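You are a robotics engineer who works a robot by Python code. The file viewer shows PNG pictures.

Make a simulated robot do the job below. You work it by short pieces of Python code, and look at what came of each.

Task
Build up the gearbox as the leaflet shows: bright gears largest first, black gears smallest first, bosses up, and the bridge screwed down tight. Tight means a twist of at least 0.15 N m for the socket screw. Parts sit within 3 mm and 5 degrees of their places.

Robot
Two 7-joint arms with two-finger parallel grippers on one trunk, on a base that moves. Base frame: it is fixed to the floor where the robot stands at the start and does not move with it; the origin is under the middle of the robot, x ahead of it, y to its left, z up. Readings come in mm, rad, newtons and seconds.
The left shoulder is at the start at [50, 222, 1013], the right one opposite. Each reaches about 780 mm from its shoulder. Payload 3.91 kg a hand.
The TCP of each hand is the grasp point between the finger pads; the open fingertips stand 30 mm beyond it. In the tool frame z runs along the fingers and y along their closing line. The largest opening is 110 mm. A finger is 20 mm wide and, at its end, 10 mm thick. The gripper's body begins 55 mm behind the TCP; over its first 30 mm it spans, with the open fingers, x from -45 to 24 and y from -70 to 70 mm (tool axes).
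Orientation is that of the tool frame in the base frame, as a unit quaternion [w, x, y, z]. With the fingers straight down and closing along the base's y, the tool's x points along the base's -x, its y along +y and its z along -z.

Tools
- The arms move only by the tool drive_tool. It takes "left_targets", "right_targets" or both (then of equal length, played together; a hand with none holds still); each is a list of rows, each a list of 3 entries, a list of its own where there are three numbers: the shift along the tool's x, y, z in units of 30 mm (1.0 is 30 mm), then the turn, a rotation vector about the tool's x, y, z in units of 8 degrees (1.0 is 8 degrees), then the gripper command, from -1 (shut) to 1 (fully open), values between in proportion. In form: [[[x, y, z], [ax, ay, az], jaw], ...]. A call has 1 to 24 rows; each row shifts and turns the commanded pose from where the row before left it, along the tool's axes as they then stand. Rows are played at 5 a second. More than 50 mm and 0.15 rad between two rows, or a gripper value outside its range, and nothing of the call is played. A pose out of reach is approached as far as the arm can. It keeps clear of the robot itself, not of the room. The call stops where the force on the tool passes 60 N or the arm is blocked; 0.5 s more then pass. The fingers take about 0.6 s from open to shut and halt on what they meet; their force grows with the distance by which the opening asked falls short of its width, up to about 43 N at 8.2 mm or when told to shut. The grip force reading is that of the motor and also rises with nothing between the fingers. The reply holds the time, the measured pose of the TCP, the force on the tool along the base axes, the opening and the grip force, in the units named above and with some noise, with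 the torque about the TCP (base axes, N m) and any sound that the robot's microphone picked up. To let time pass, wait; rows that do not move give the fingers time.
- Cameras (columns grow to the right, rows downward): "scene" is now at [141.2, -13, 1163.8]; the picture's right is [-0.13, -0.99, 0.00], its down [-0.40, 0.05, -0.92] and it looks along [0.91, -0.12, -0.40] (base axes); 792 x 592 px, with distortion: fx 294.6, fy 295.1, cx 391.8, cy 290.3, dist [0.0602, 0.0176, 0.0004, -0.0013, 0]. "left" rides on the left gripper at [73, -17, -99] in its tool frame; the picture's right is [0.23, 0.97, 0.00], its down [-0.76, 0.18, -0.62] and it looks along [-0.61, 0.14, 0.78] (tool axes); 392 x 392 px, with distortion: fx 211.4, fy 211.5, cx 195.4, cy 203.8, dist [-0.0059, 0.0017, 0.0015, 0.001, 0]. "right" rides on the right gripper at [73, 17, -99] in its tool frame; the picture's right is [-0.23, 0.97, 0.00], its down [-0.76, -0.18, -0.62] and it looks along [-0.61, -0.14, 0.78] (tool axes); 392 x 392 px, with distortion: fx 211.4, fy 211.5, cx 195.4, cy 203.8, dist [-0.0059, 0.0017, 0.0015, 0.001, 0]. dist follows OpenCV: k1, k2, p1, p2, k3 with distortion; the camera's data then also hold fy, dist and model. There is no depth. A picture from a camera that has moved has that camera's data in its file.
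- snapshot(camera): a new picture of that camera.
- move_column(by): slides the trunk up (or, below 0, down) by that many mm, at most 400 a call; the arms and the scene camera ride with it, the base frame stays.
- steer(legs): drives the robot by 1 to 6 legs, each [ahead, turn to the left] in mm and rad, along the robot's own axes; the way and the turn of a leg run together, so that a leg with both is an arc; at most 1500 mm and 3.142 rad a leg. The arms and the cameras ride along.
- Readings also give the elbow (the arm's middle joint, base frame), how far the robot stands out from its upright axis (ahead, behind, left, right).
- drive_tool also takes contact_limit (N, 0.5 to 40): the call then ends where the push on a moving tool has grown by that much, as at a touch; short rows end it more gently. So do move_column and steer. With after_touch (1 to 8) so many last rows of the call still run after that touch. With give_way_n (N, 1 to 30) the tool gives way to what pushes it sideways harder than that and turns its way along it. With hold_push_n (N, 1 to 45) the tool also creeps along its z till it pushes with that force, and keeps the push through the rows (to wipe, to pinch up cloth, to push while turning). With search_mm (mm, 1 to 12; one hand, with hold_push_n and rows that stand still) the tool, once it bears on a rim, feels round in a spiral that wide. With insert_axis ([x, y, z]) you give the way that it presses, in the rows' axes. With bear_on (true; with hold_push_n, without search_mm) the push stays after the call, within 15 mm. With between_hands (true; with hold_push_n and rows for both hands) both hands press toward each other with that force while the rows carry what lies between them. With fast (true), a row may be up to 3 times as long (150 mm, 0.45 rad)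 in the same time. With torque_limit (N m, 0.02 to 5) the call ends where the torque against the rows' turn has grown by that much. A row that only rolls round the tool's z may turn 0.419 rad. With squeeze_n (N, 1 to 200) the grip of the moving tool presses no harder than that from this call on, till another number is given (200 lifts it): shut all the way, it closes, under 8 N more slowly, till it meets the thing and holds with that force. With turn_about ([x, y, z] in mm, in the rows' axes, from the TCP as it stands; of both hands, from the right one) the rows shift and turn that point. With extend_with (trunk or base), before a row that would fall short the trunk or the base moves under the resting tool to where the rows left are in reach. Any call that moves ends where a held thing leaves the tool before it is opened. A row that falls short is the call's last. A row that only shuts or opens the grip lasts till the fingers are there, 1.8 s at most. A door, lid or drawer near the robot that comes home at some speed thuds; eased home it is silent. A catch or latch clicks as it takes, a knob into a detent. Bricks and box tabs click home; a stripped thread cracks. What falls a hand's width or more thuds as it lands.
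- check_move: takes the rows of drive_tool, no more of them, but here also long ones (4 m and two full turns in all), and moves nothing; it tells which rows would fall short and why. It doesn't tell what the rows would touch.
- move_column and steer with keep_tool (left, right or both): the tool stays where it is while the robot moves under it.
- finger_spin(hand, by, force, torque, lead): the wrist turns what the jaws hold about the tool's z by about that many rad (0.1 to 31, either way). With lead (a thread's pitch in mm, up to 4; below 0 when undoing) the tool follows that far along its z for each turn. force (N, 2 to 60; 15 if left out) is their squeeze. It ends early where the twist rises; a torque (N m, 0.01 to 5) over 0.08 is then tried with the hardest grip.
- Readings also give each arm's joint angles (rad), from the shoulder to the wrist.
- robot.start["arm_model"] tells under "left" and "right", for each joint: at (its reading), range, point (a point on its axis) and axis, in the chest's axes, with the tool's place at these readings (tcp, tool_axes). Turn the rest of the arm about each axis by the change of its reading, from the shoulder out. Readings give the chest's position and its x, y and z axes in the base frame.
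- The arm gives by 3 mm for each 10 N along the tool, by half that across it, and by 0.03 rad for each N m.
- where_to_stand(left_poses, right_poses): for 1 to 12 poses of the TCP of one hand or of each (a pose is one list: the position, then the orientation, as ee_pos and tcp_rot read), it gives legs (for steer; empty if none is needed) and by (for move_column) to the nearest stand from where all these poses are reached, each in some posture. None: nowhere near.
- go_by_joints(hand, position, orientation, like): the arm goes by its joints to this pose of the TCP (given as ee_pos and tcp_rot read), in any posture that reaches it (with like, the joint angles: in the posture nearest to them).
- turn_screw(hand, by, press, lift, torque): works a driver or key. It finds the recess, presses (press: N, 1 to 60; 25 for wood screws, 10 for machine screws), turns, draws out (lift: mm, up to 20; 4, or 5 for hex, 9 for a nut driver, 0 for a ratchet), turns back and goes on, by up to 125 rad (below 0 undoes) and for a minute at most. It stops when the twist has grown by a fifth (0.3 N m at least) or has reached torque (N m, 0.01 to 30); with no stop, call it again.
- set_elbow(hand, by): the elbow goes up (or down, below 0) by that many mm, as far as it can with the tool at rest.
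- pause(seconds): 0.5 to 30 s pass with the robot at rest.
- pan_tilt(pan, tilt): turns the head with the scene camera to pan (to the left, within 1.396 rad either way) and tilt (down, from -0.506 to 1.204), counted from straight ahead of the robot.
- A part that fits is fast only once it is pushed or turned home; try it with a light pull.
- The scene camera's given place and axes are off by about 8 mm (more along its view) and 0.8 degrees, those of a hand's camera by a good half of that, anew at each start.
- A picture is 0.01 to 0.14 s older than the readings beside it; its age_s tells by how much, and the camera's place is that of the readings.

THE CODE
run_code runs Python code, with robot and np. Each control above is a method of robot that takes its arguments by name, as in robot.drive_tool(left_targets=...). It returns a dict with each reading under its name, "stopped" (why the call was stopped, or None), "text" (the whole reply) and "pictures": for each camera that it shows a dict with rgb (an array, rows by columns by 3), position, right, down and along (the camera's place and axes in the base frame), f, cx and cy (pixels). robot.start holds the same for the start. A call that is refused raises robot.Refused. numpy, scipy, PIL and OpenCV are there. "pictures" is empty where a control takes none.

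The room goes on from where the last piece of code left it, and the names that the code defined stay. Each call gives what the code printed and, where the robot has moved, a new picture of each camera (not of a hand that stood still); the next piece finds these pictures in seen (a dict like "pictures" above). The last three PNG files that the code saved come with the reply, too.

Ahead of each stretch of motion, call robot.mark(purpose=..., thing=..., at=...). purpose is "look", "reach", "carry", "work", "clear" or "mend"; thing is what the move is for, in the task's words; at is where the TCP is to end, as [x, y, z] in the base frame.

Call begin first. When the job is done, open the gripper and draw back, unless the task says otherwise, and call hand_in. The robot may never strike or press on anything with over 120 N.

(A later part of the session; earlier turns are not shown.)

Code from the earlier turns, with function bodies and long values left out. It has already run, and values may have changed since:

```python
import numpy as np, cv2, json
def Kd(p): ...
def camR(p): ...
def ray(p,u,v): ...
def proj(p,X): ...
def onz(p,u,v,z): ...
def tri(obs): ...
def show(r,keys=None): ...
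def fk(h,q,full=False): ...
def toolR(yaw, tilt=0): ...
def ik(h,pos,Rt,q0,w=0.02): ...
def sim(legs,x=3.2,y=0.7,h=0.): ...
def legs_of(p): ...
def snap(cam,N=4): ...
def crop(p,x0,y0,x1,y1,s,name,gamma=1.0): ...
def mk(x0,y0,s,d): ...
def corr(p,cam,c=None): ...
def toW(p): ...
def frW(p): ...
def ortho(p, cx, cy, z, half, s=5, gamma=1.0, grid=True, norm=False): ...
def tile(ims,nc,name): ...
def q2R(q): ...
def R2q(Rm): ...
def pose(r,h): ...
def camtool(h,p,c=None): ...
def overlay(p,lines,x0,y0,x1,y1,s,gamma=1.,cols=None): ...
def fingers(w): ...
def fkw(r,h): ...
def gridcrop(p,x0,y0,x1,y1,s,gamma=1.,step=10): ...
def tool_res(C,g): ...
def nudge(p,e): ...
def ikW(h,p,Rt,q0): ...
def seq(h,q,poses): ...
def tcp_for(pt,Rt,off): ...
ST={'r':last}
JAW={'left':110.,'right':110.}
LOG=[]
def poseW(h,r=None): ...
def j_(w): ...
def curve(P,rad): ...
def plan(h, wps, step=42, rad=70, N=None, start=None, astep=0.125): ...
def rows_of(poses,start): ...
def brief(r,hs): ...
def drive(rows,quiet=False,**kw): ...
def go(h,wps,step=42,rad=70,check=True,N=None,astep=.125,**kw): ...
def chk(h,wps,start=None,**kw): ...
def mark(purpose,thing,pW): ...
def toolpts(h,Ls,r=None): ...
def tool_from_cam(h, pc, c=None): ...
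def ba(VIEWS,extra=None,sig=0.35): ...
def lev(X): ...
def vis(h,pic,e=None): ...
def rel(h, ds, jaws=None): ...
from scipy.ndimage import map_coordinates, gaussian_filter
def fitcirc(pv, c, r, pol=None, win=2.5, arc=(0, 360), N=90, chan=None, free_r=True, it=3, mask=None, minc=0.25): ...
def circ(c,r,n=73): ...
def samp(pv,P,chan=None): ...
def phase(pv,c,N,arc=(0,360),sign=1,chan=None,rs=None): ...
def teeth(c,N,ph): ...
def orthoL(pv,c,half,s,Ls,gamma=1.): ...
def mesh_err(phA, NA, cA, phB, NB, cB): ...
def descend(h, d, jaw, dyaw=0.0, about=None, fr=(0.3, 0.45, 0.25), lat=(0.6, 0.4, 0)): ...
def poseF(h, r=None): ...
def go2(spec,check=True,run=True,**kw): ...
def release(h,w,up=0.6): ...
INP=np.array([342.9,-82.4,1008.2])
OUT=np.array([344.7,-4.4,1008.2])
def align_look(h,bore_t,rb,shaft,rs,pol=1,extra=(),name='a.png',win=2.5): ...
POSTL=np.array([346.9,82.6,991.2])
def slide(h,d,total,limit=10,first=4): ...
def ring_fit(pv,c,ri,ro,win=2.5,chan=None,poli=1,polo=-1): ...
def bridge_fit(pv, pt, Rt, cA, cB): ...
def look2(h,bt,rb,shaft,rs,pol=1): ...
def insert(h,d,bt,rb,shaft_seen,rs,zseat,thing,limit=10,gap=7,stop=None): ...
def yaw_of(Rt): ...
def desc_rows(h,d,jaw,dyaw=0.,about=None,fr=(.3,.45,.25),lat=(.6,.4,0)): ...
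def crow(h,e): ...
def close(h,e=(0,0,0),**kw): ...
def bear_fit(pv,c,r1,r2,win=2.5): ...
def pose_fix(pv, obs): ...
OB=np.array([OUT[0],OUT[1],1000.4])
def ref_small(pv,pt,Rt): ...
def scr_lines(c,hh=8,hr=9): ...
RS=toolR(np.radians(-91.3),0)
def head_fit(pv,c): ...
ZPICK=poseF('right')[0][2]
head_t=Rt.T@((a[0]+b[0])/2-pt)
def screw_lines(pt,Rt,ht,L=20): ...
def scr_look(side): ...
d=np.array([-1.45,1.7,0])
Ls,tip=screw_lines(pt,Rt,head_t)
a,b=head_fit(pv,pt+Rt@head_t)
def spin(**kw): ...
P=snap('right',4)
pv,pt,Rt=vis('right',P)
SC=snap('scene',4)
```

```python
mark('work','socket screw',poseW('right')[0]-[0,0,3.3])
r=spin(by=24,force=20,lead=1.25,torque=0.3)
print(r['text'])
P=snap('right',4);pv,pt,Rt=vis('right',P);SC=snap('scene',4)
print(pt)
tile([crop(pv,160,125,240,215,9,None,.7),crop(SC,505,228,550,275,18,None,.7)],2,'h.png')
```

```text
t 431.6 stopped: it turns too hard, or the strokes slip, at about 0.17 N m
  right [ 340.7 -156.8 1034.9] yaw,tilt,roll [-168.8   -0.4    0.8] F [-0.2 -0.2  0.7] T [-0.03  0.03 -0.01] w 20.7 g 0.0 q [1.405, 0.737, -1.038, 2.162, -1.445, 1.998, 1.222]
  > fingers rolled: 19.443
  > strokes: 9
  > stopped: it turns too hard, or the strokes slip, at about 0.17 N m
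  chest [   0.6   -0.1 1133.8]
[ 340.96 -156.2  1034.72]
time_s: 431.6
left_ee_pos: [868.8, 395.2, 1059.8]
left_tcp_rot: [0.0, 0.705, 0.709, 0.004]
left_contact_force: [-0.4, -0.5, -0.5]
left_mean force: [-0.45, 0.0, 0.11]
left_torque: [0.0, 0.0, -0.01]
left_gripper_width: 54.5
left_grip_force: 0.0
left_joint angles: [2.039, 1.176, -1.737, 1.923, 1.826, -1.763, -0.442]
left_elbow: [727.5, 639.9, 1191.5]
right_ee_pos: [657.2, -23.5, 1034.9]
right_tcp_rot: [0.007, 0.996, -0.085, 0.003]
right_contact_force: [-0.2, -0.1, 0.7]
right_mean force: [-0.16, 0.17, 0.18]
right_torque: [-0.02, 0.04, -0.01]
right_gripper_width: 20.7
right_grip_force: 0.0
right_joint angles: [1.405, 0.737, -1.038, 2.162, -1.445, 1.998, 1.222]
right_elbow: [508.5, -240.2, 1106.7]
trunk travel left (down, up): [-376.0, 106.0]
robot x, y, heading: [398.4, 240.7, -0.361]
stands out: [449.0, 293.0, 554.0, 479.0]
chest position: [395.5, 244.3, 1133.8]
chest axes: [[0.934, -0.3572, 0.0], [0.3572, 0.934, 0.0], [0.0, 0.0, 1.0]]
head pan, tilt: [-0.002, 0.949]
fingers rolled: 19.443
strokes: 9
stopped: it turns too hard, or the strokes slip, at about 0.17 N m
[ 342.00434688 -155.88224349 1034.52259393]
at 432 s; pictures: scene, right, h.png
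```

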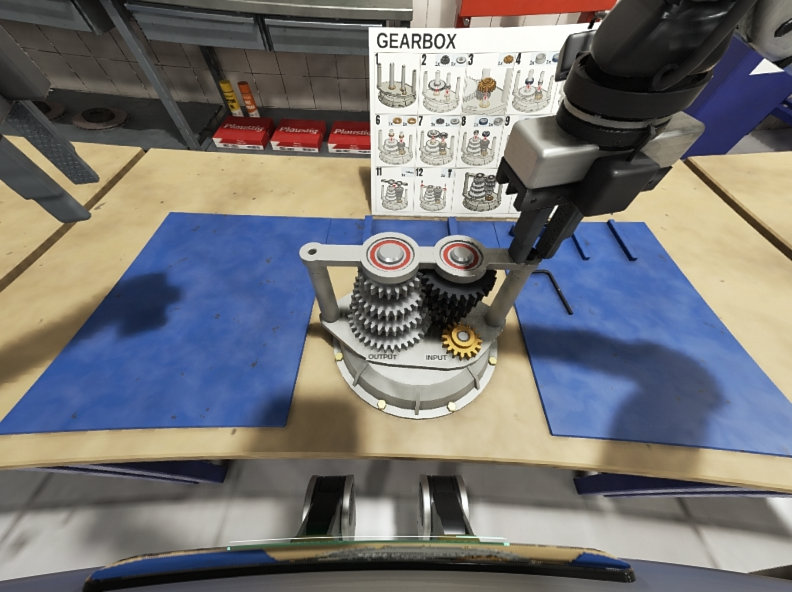

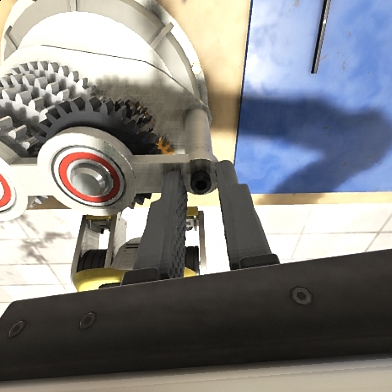

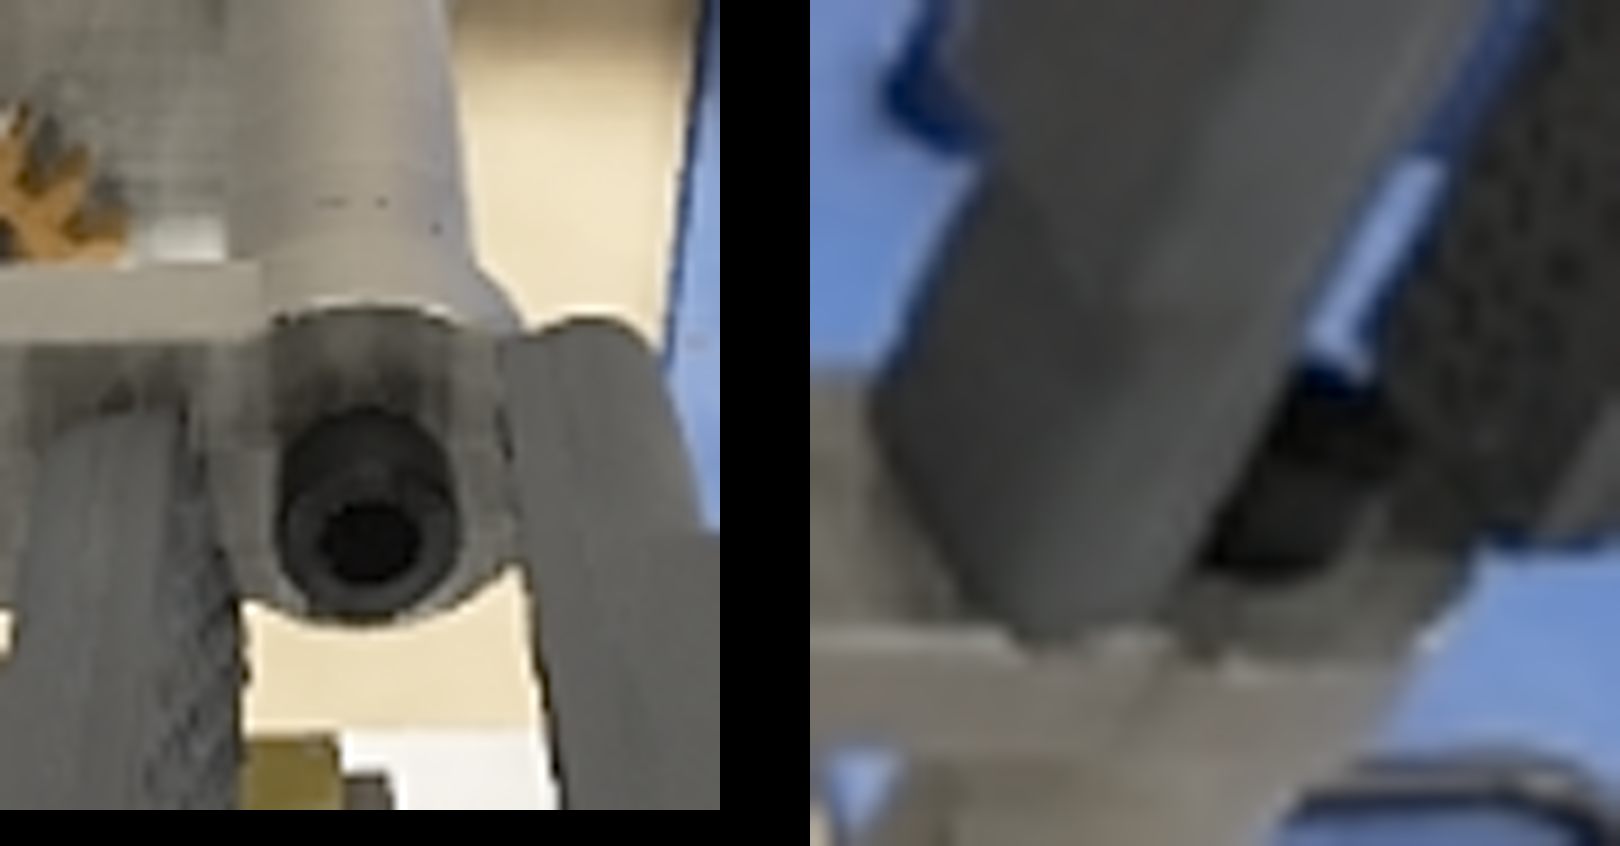

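```python
q=robot.snapshot(camera='right');print([k for k in q.keys()])
T=[]
for i in range(20):
    q=robot.snapshot(camera='right')
    if 'right_torque' in q: T.append(q['right_torque'])
T=np.array(T);print(T.mean(0) if len(T) else None,T.std(0) if len(T) else None,q.get('time_s'))
print(q['text'][:600])
```

```text
['stopped', 'text', 'taken', 'pictures']
None None None
taken
at 432 s; pictures: none, as the robot has not moved
```

```python
mark('work','socket screw',poseW('right')[0])
r=drive({'right':rel('right',[[0,0,0]]*3,[0,0,0])},squeeze_n=200)
rows=[[[0,0,0],[0,0,2.5/8],-1.]]*8
r=drive({'right':rows},torque_limit=0.22)
Ts=[r['right_torque'][2]]
for i in range(4):
    q=robot.pause(seconds=.5);Ts.append(q['right_torque'][2])
ST['r']=q;print(Ts)
```

```text
t 432.6 stopped: None
  right [ 340.7 -156.8 1034.9] yaw,tilt,roll [-168.7   -0.4    0.8] F [ 0.4 -0.5 -0.3] T [0.03 0.   0.06] w 11.8 g 43.5 q [1.403, 0.737, -1.038, 2.162, -1.445, 1.998, 1.22]
  > right joints allow a turn about the tool's z of: [1.745, -4.189]
  chest [   0.6   -0.1 1133.8]
t 435.9 stopped: None
  right [ 340.6 -157.1 1034.8] yaw,tilt,roll [171.7  -0.3   0.6] F [-0.2 -0.8  1.1] T [0.02 0.03 0.04] w 11.7 g 43.3 q [1.642, 0.808, -1.304, 2.159, -1.356, 1.817, 1.527]
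  > right joints allow a turn about the tool's z of: [1.396, -4.538]
  chest [  -1.    -0.2 1132.4]
[0.04, 0.03, 0.03, 0.06, 0.06]
at 438 s; pictures: scene, right
```

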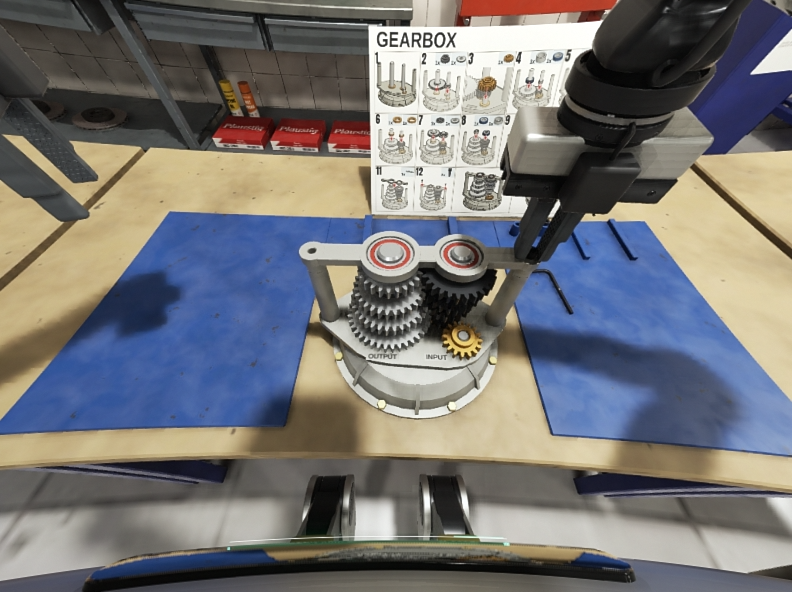

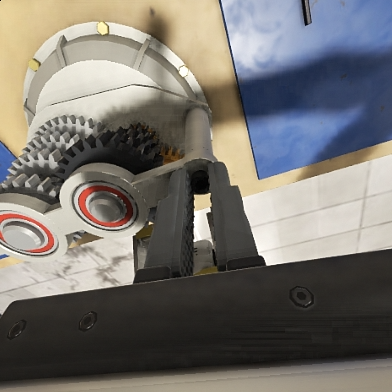

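```python
Pb=P;Pa=snap('right',10)
def sock(Pic,c=None,z=1011.3):
    pv,pt,Rt=vis('right',Pic)
    c=pt+Rt@np.array([0,0,23.]) if c is None else np.array(c,float)
    b=fitcirc(pv,c,3.4,1,win=1.8)
    c=b[0];th=np.radians(np.arange(0,360,2.));U=np.c_[np.cos(th),np.sin(th),0*th]
    I=samp(pv,c+U[:,None,:]*np.array([b[1]-.25,b[1],b[1]+.25])[None,:,None],None).mean(1)
    I=I-gaussian_filter(I,12,mode='wrap')
    zc=(-I*np.exp(6j*th)).mean();ph=np.degrees(np.angle(zc))/6%60
    im=ortho(pv,c[0],c[1],c[2],9,36,1.,grid=False).astype(float);lo,hi=np.percentile(im[160:490,160:490],[1,97]);im=((im-lo)/(hi-lo)*230).clip(0,255).astype(np.uint8)
    for k in range(6):
        a=np.radians(ph+60*k);p1=(324-np.sin(a)*36*np.array([4.6,5.8]),324-np.cos(a)*36*np.array([4.6,5.8]))
        cv2.line(im,(int(p1[0][0]),int(p1[1][0])),(int(p1[0][1]),int(p1[1][1])),(255,0,0),1)
    print('socket',c.round(2),'r',round(b[1],2),'corner at',round(ph,1),'q',round(abs(zc)/np.sqrt((I*I).mean()/2),2));return c,ph,im
o=[sock(x) for x in (Pb,Pa)]
tile([x[2] for x in o],2,'h.png')
```

```text
socket [ 341.94 -156.55 1011.53] r 3.6 corner at 31.5 q 0.27
socket [ 340.13 -156.63 1011.77] r 3.73 corner at 8.1 q 0.52
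at 438 s; pictures: h.png
```

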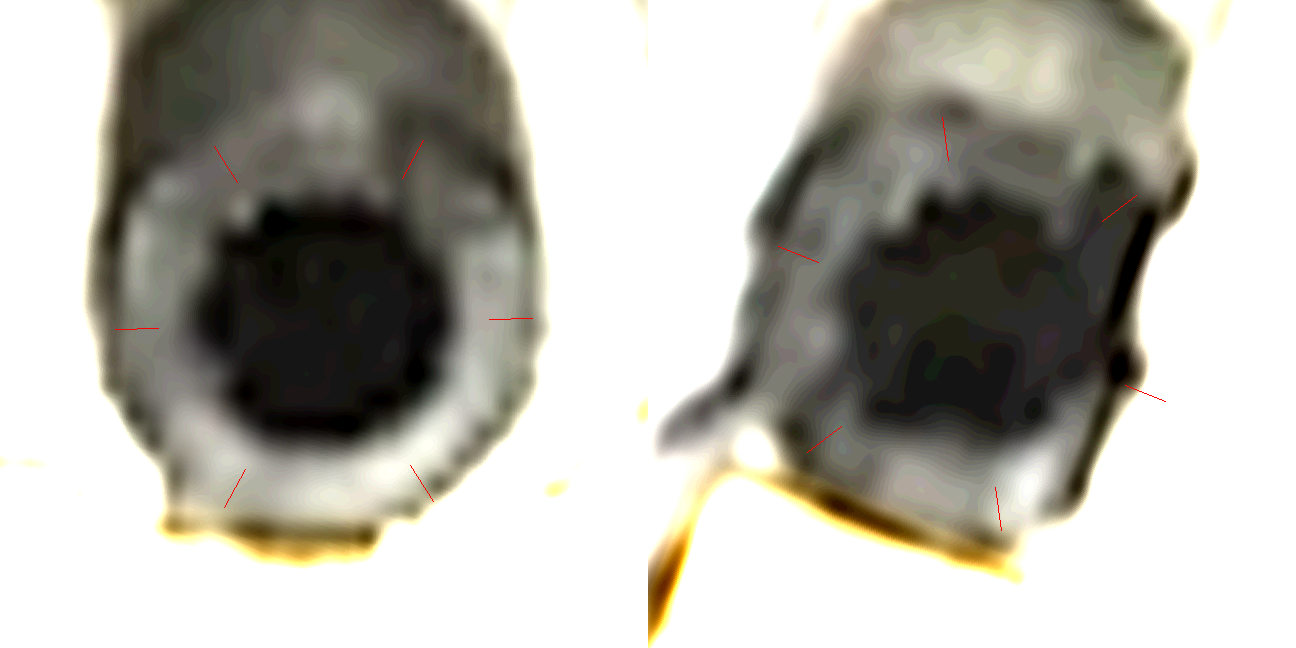

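```python
rows=[[[0,0,0],[0,0,a_/8],-1.] for a_ in (6,14,18,12)]
r=drive({'right':rows},torque_limit=0.18)
print(r['text'][-400:])
Pa2=snap('right',10)
o=[sock(x) for x in (Pa,Pa2)]
tile([x[2] for x in o]+[crop(x,180,160,220,205,14,None,.5) for x in (Pa,Pa2)],2,'h.png')
```

```text
t 439.6 stopped: None
  right [ 339.7 -156.5 1034.5] yaw,tilt,roll [121.6  -1.    0.3] F [-2.2 -1.6  0.2] T [-0.07  0.04  0.07] w 11.7 g 43.7 q [1.731, 0.815, -1.41, 2.161, -1.33, 1.756, 2.391]
  > right joints allow a turn about the tool's z of: [0.698, -5.411]
  chest [  -1.7    0.1 1133.6]
 2.391]
right_elbow: [489.0, -246.6, 1170.4]
right joints allow a turn about the tool's z of: [0.698, -5.411]
trunk travel left (down, up): [-376.0, 106.0]
robot x, y, heading: [398.3, 240.7, -0.361]
stands out: [449.0, 293.0, 554.0, 488.0]
chest position: [393.5, 245.3, 1133.6]
chest axes: [[0.934, -0.3573, 0.0001], [0.3573, 0.934, 0.0002], [-0.0002, -0.0001, 1.0]]
head pan, tilt: [-0.002, 0.949]
socket [ 340.13 -156.63 1011.77] r 3.73 corner at 8.1 q 0.52
socket [ 340.95 -156.16 1012.44] r 3.19 corner at 9.7 q 0.38
at 440 s; pictures: scene, right, h.png
```

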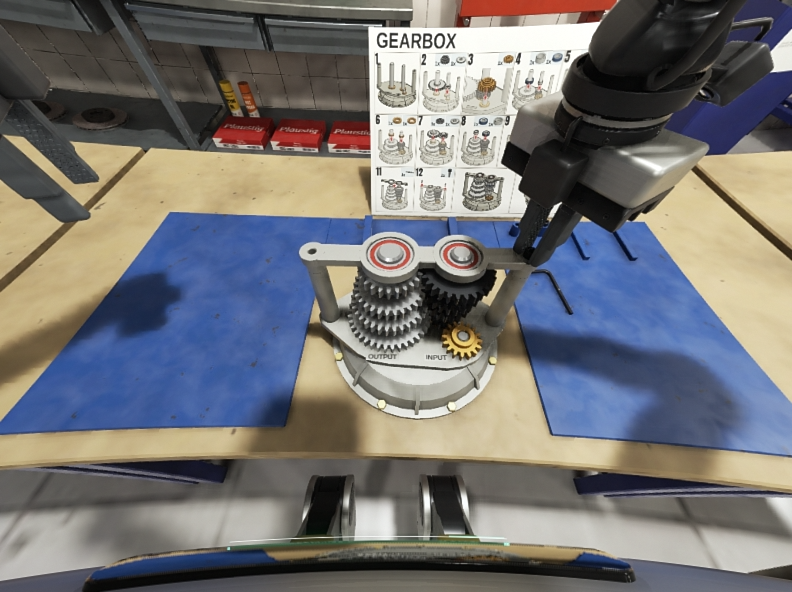

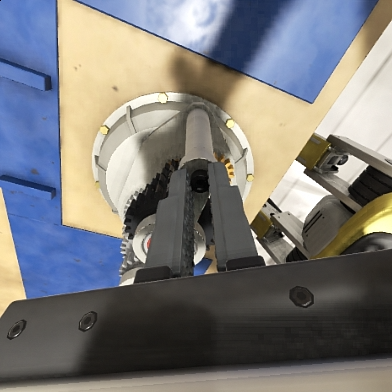

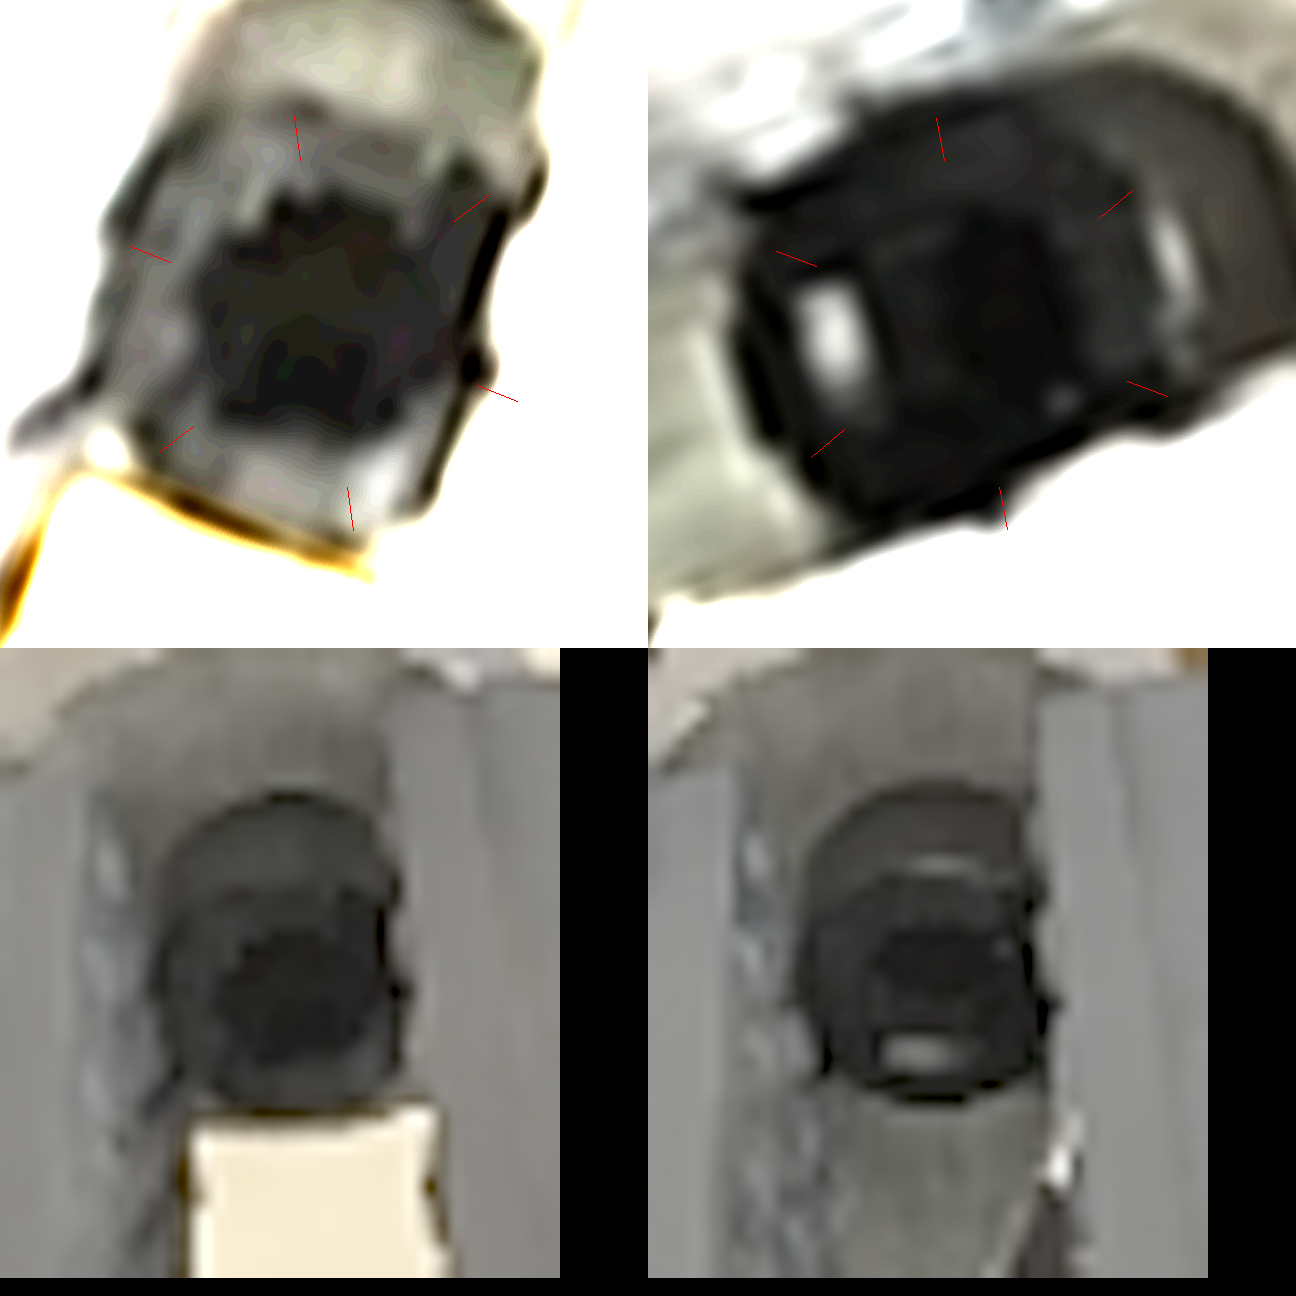

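```python
p0=poseW('right')[0]
mark('clear','socket screw',p0+[0,0,40])
release('right',26)
p0,R0=poseW('right')
pre=np.array([566.8,-305.3,912.])
wps=[(p0+[0,0,42],toolR(np.radians(135),0),None),(np.array([470,-250,1050.]),toolR(np.radians(-125),0),26),(pre+[0,0,45],RS,26),(pre,RS,26)]
mark('reach','socket screw',pre-[0,0,32])
r=go('right',wps,rad=50,astep=.14)
if r is not None:
    P=snap('right',4);pv,pt,Rt=vis('right',P);PS2=P
    a,b=head_fit(pv,[566.5,-304.7,856.5]);print(pt,poseF('right')[0])
    SC=snap('scene',4);s_=corr(SC,'scene')
    for nm,c_ in(('L',POSTL+[0,0,12]),):
        a_=fitcirc(s_,c_,4.5,1,win=2.5);b_=fitcirc(s_,a_[0],13.5,-1,win=2.5,arc=(-20,200));print(nm,c_,a_,b_)
    print(fitcirc(s_,OUT,11.6,None,win=1.5),fitcirc(s_,INP,8.7,None,win=1.5))
    tile([overlay(pv,[circ(a[0],a[1]),circ(b[0],b[1])],150,110,250,200,7,.7),crop(SC,285,210,565,310,5,None)],1,'h.png')
```

```text
t 440.3 stopped: None
  right [ 341.5 -155.9 1034.4] yaw,tilt,roll [121.6  -1.    0.3] F [-0.  -0.5 -0.3] T [0.02 0.03 0.  ] w 26.6 g 0.1 q [1.731, 0.815, -1.41, 2.157, -1.332, 1.756, 2.389]
  > right joints allow a turn about the tool's z of: [0.698, -5.411]
  chest [  -1.5    0.3 1133.6]
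t 445.0 stopped: None
  right [ 564.7 -306.4  914.7] yaw,tilt,roll [-91.7  -0.3   0.2] F [0.  0.  0.4] T [-0.07  0.03 -0.01] w 26.6 g 0.0 q [1.456, 0.695, -1.463, 1.091, -1.662, 1.553, -1.152]
  > right joints allow a turn about the tool's z of: [4.189, -1.745]
  chest [   0.2   -0.8 1135.5]
 head [ 567.53 -304.42  856.5 ] 6.47 0.11 85  socket [ 567.31 -304.43  856.5 ] 3.53 0.1
[ 565.62016659 -304.47082299  913.12712062] [ 564.78177067 -306.22041279  914.8962662 ]
L [ 346.9   82.6 1003.2] (array([ 345.68953669,   81.20798602, 1003.2       ]), np.float64(4.418034611571181), 0.09982599807325965, 90) (array([ 346.43637085,   81.13580947, 1003.2       ]), np.float64(14.108961534621267), 0.0960165870282097, 55)
(array([ 343.59532311,   -4.38759096, 1008.2       ]), np.float64(11.73383481503617), 0.21389857512042543, 80) (array([ 341.42813168,  -81.64364917, 1008.2       ]), np.float64(8.543322550833668), 0.1831931140861025, 80)
at 445 s; pictures: scene, right, h.png
```

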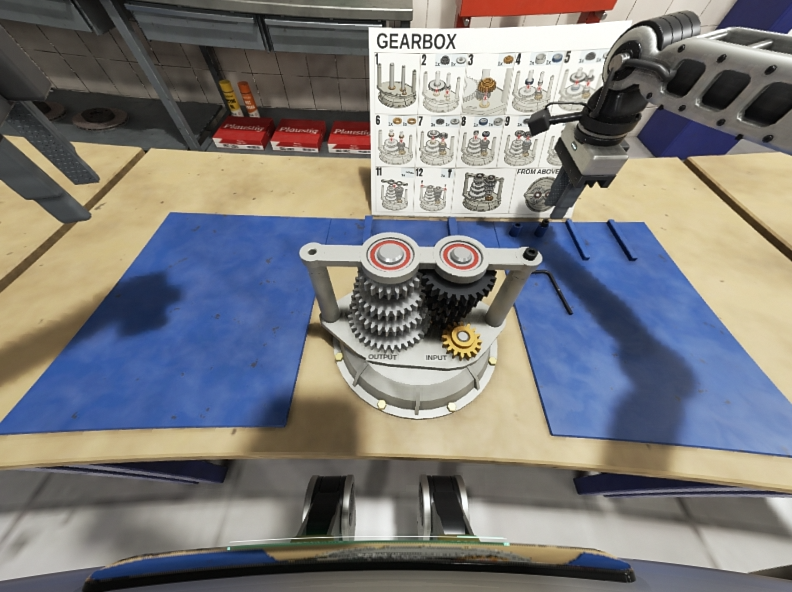

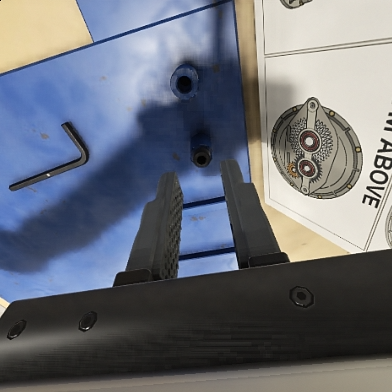

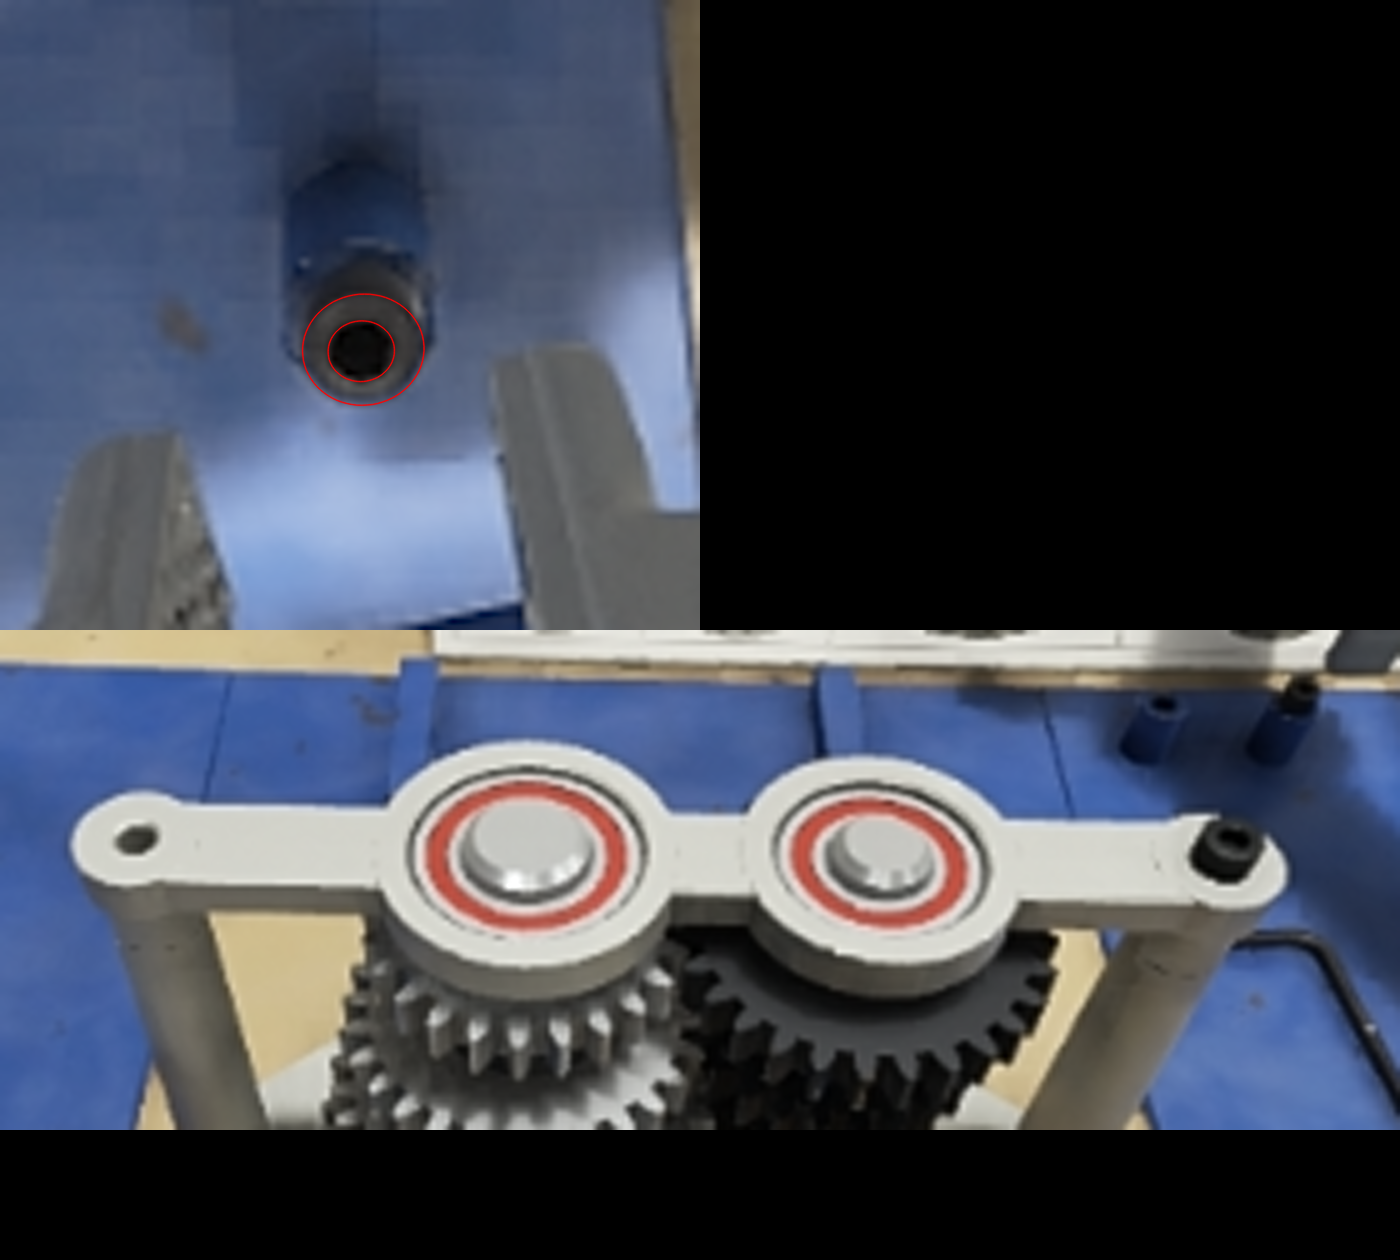

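```python
dR=b[0]-pt;dR[:2]*=.6;dR[2]=881.6-poseF('right')[0][2];print(dR)
drive({'right':desc_rows('right',dR,23)})
P=snap('right',4);pv,pt,Rt=vis('right',P)
a,b=head_fit(pv,b[0]);print(pt,poseF('right')[0],'in tool',Rt.T@(b[0]-pt))
tile([overlay(pv,[circ(a[0],a[1]),circ(b[0],b[1])],150,130,250,230,8,.6)],1,'h.png')
```

```text
[  1.01259645   0.02494553 -33.2962662 ]
t 445.9 stopped: None
  right [ 566.4 -307.3  881.3] yaw,tilt,roll [-91.7  -0.3   0.2] F [ 0.2  0.4 -0.7] T [-0.01 -0.    0.  ] w 23.7 g 0.0 q [1.4, 0.677, -1.475, 1.051, -1.677, 1.489, -1.171]
  > right joints allow a turn about the tool's z of: [4.189, -1.745]
  chest [   0.2   -0.9 1135.5]
 head [ 566.82 -304.58  856.5 ] 6.35 0.1 90  socket [ 566.95 -304.77  856.5 ] 3.65 0.1
[ 566.9510726  -306.26169574  880.29380025] [ 566.52977019 -307.36658663  881.48799781] in tool [ 1.41444587 -0.14084139 23.79818814]
at 446 s; pictures: scene, right, h.png
```

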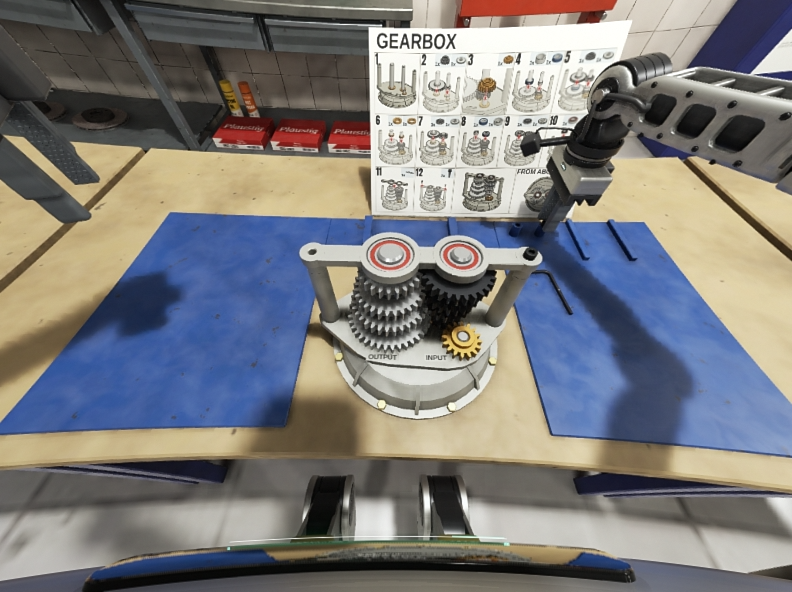

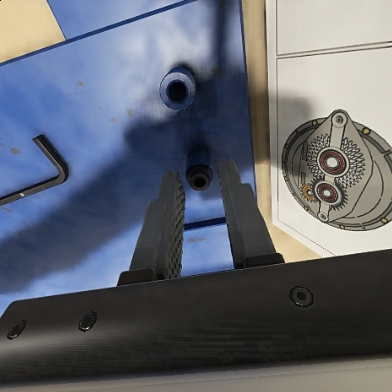

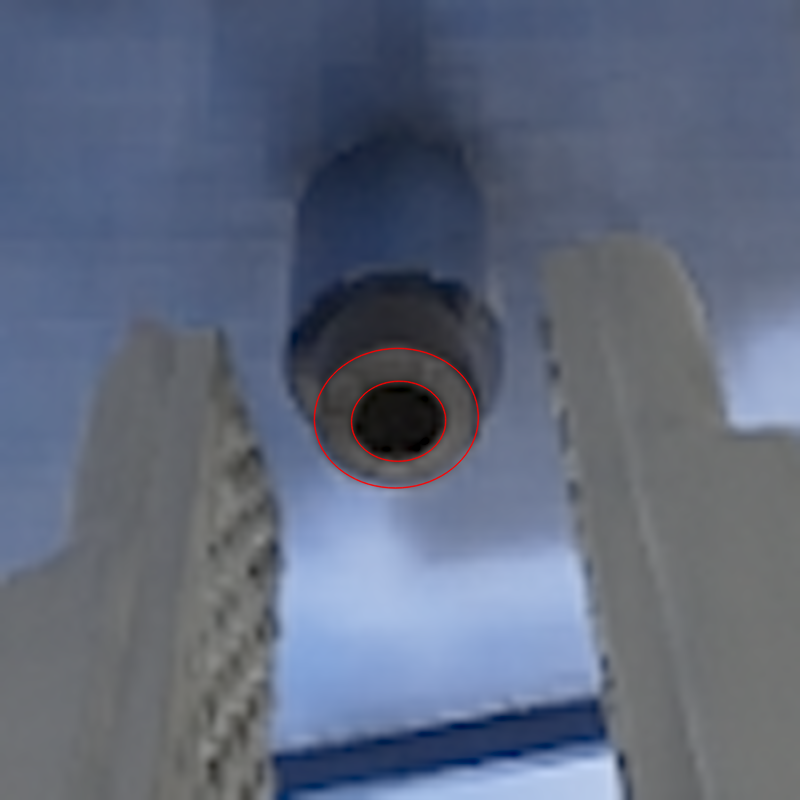

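```python
r=close('right',[0,1.0,-1.0])
P=snap('right',3);pv,pt,Rt=vis('right',P);ZPICK=poseF('right')[0][2]
a,b=head_fit(pv,pt+Rt@np.array([.4,0,(pt[2]+ZPICK)/2-856.5]));head_t=Rt.T@((a[0]+b[0])/2-pt);print(head_t,ZPICK,pt)
if 9<r['right_gripper_width']<14:
    p0,R0=poseW('right')
    HL=POSTL+[0,0,12]
    hov=np.array([HL[0]+1,HL[1]-3,1003.2+8+53]);print(hov)
    wps=[(p0+[0,0,90],None,None),(np.array([480,-130,1085.]),RS,None),(hov+[22,-26,20],RS,None),(hov,RS,None)]
    mark('carry','socket screw',hov)
    r=go('right',wps,rad=[55,70,30])
    if r is not None:
        P=snap('right',4);pv,pt,Rt=vis('right',P);SC=snap('scene',4);s_=corr(SC,'scene')
        Ls,tip=screw_lines(pt,Rt,head_t)
        lg=fitcirc(pv,HL,14,None,win=3.5,arc=(-10,190));print(pt,poseF('right')[0],'tip',tip,'lug',lg)
        tp=fitcirc(pv,tip,4,1,win=1.5,arc=(10,170),free_r=False);print(tp)
        tile([overlay(pv,Ls+[circ(lg[0],lg[1]),circ(lg[0],5.2)],170,125,230,200,12,.8),crop(SC,285,220,335,275,16,None,.8)],2,'h.png')
```

```text
t 446.7 stopped: None
  right [ 565.4 -306.1  881.1] yaw,tilt,roll [-91.7  -0.3   0.3] F [ 0.6 -1.   1.5] T [0.   0.   0.01] w 12.1 g 42.7 q [1.398, 0.675, -1.475, 1.052, -1.679, 1.487, -1.169]
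  > right joints allow a turn about the tool's z of: [4.189, -1.745]
  chest [   0.1   -0.8 1135.5]
 head [ 565.98 -304.41  856.81] 6.36 0.11 88  socket [ 566.1  -304.57  856.81] 3.71 0.05
[ 0.15786402 -0.21991003 24.74759574] 880.9446754587694 [ 566.15264047 -304.74932581  881.55415398]
[ 347.9   79.6 1064.2]
t 450.1 stopped: None
  right [ 350.1   82.  1063.6] yaw,tilt,roll [-91.1  -0.    0. ] F [-0.3 -1.  -0.1] T [ 0.01 -0.02 -0.02] w 12.1 g 43.0 q [1.871, 0.007, -1.487, 1.562, -1.271, 1.656, 0.03]
  > right joints allow a turn about the tool's z of: [3.316, -2.967]
  chest [   0.3   -0.3 1134.4]
[ 350.75358352   82.6896823  1062.83704408] [ 350.43192784   81.84642663 1063.93881192] tip [ 350.51713276   82.68523789 1010.08928385] lug (array([ 347.66022714,   85.32448144, 1003.2       ]), np.float64(14.064331843926452), 0.4762229921446659, 32)
(array([ 350.22591761,   83.49164453, 1010.08928385]), 4, 0.12189606390926055, 27)
at 450 s; pictures: scene, right, h.png
```

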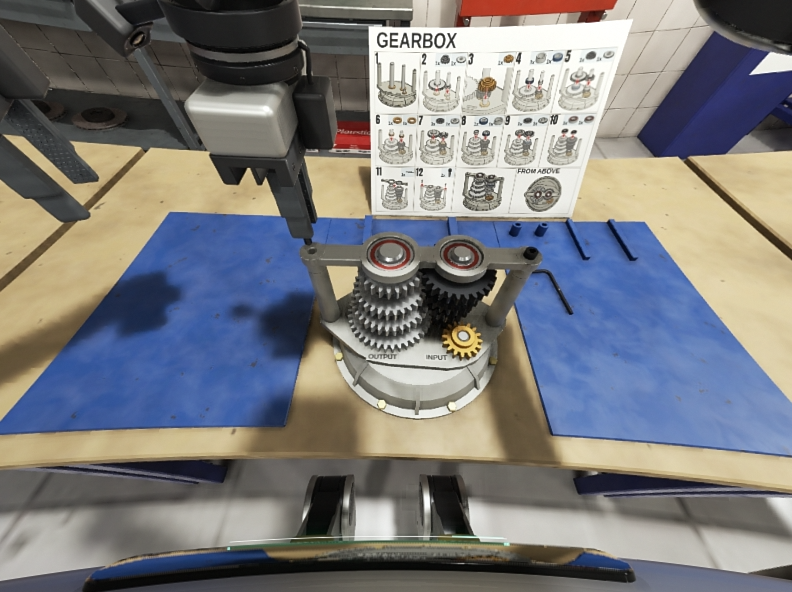

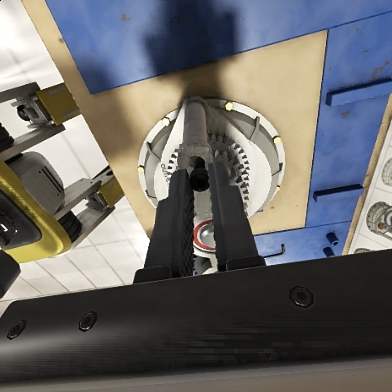

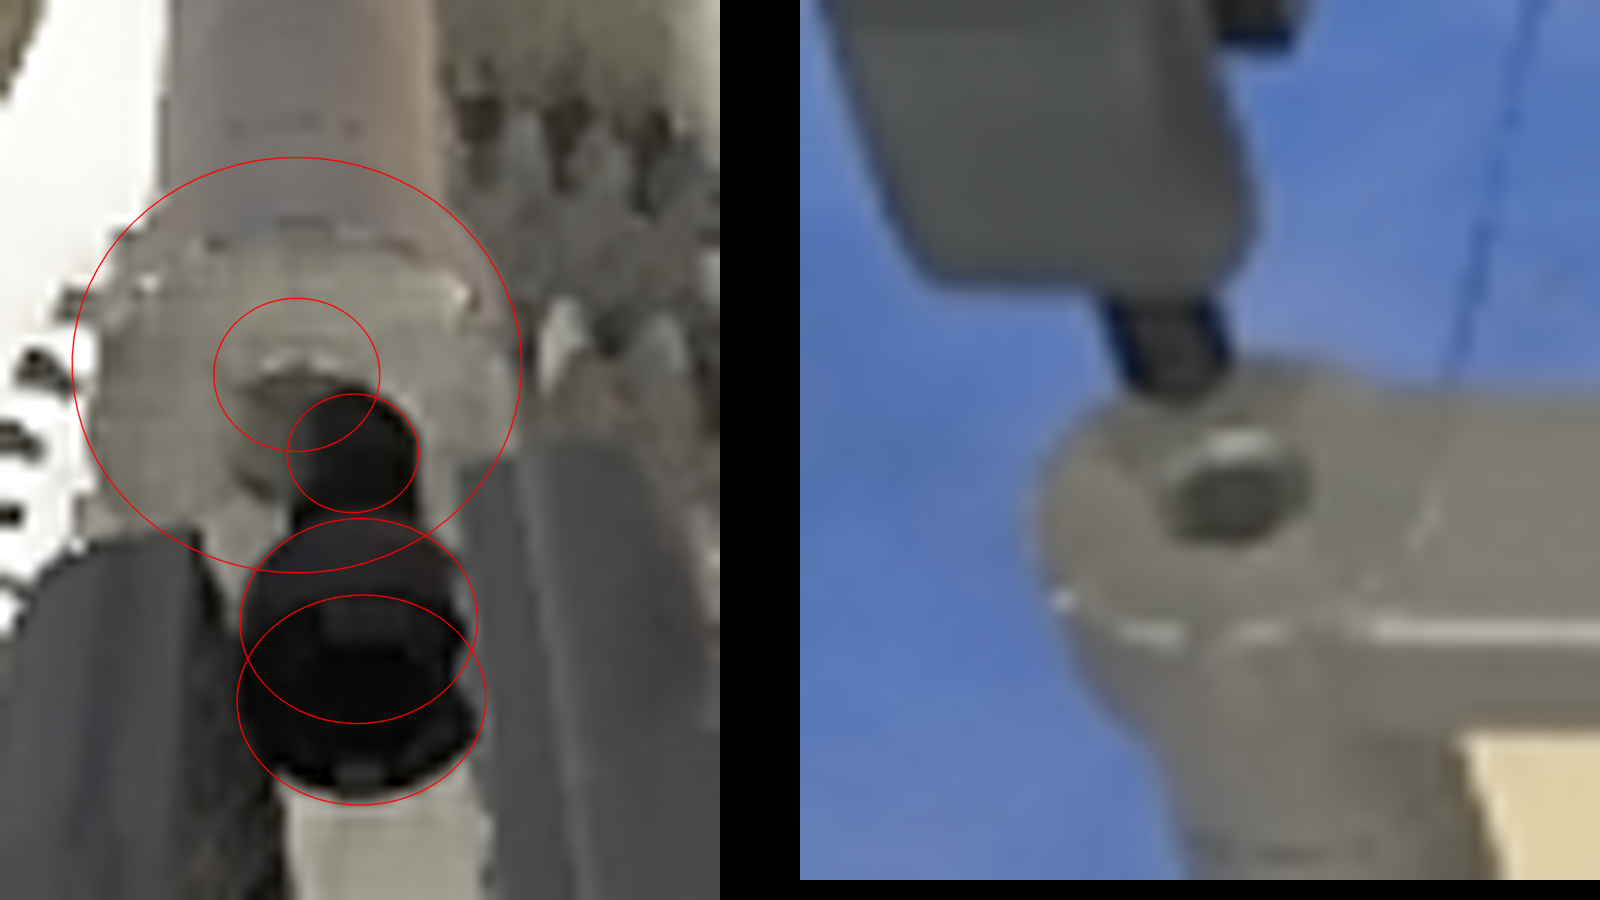

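```python
c_=toW(onz(pv,194.5,160.8,1003.2));print(c_)
def left_hole(pv,c_):
    lg=fitcirc(pv,c_,13.8,None,win=1.3,arc=(-15,195),free_r=False,minc=.1)
    ho=fitcirc(pv,lg[0],5.0,1,win=1.3,arc=(60,250),free_r=False);print('lug',lg,'hole',ho);return lg,ho
lg,ho=left_hole(pv,c_)
g1,g2=bear_fit(pv,OB,22.6,17.7,win=3)
hs=fitcirc(s_,HL+[-1,-1.4,0],4.5,1,win=2,arc=(80,280));print(hs)
tile([overlay(pv,Ls+[circ(lg[0],13.8),circ(ho[0],5.)],170,125,230,200,12,.8),overlay(s_,[circ(np.array([346.,81.2,0])+[tip[0]-ho[0][0],tip[1]-ho[0][1],tip[2]],4),circ([346,81.2,1003.2],5)],295,230,330,265,24,.8)],2,'h.png')
```

```text
[ 346.82371819   81.32424237 1003.2       ]
lug (array([ 346.84946965,   80.84540308, 1003.2       ]), 13.8, 0.27927811612581177, 52) hole (array([ 346.59366512,   81.04266221, 1003.2       ]), 5.0, 0.09785516842720021, 48)
 red ring [ 344.59   -6.23 1000.4 ] 22.71 0.11 39 [ 346.23   -6.28 1000.4 ] 19.49 0.1 42
(array([ 346.84949058,   81.52064743, 1003.2       ]), np.float64(5.370496386455711), 0.11104855695087901, 50)
at 450 s; pictures: h.png
```

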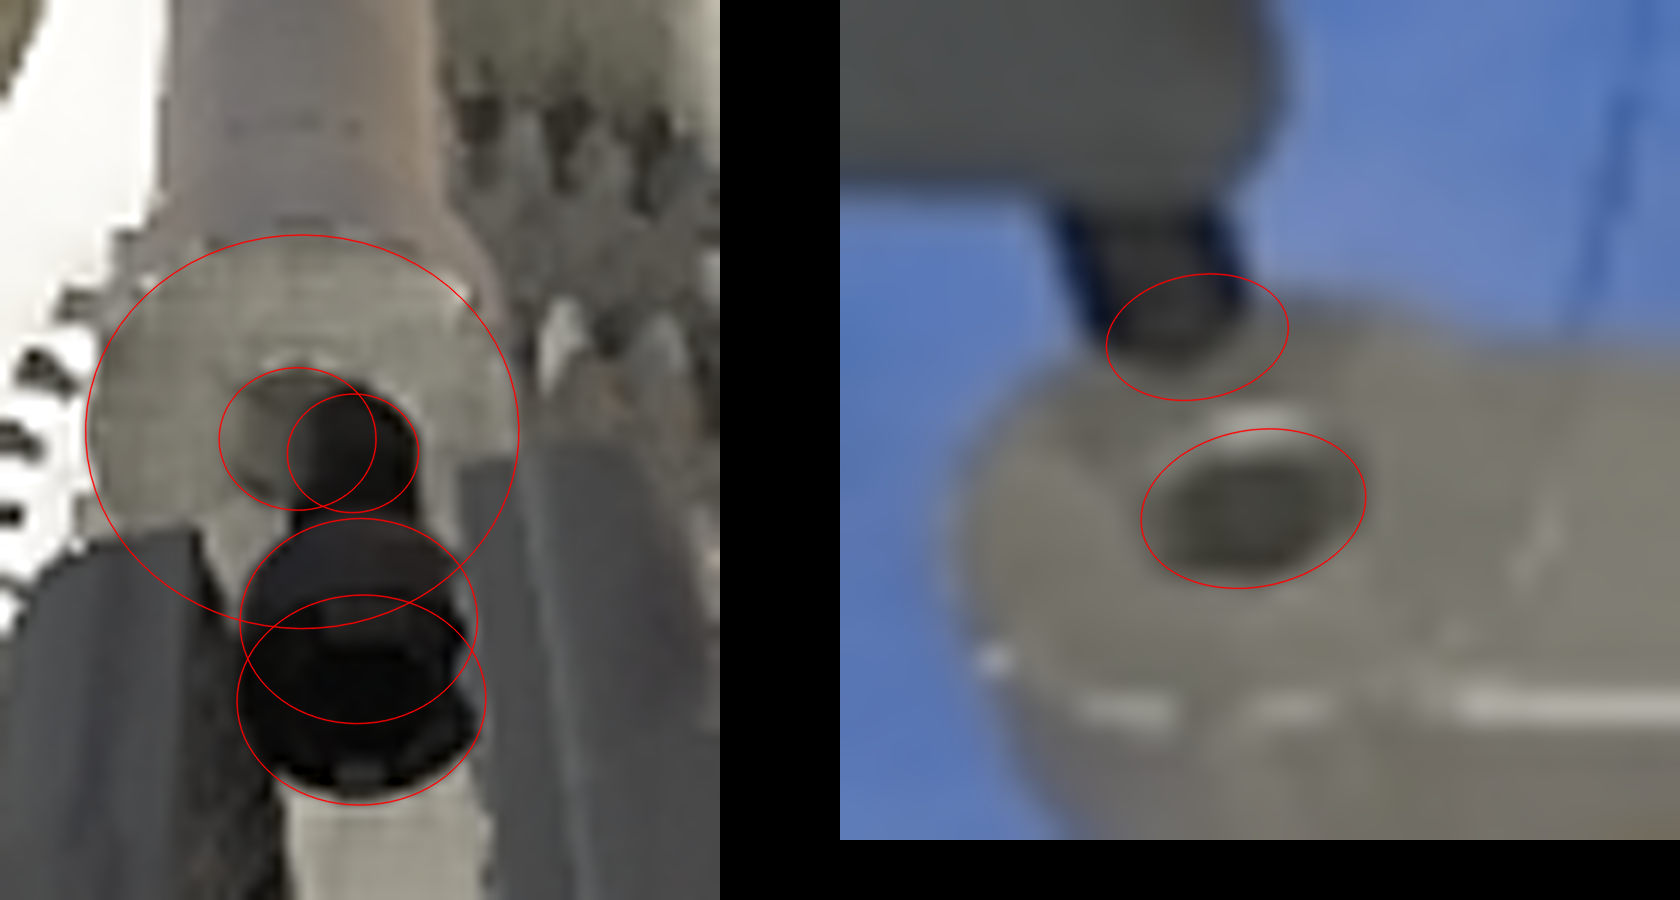

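```python
d=np.array([-3.0,-2.0,0])
p=poseW('right')[0];mark('carry','socket screw',[p[0]-3.7,p[1]-2.6,1042])
drive({'right':rel('right',[d+[0,0,-2.5],[0,0,-1.5]])})
def left_look():
    P=snap('right',4);pv,pt,Rt=vis('right',P);s_=corr(snap('scene',4),'scene')
    dz=(poseF('right')[0][2]-pt[2])*.5
    Ls,tip=screw_lines(pt,Rt,head_t)
    c0=np.array([346.9,81.6,1003.2-dz]);lg=fitcirc(pv,c0,13.8,None,win=2.,arc=(-15,195),free_r=False,minc=.1);lg,ho=left_hole(pv,lg[0])
    tp=fitcirc(pv,tip,4,1,win=1.5,arc=(10,170),free_r=False)
    print(pt,poseF('right')[0],'tip',tip,tp[0])
    tile([overlay(pv,Ls[:2]+[circ(lg[0],13.8),circ(ho[0],5.)],170,125,230,200,12,.8),overlay(s_,[circ(np.array([346.,81.2,0])+[tip[0]-ho[0][0],tip[1]-ho[0][1],tip[2]+dz],4),circ([346,81.2,1003.2],5)],295,230,330,265,24,.8)],2,'h.png')
    return (lg[0]+ho[0])/2-(tip+tp[0])/2
d=left_look();print('d',d)
```

```text
t 450.8 stopped: None
  right [ 346.2   80.2 1058.2] yaw,tilt,roll [-91.  -0.   0.] F [-0.   0.1 -0.2] T [-0.01 -0.    0.03] w 12.1 g 43.3 q [1.864, 0.016, -1.492, 1.588, -1.274, 1.648, 0.044]
  > right joints allow a turn about the tool's z of: [3.316, -2.967]
  chest [   0.3   -0.3 1134.4]
lug (array([ 347.57742579,   82.40267714, 1003.3350636 ]), 13.8, 0.29755716748800687, 52) hole (array([ 347.09935005,   82.18404391, 1003.3350636 ]), 5.0, 0.24948729637760758, 38)
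[ 347.96635097   81.55795107 1059.05433494] [ 346.62920282   79.69730337 1058.78420774] tip [ 347.75517704   81.60725742 1006.30649032] [ 347.81108358   81.93435709 1006.30649032]
d [-0.44474239  0.52255328 -2.97142672]
at 451 s; pictures: scene, right, h.png
```

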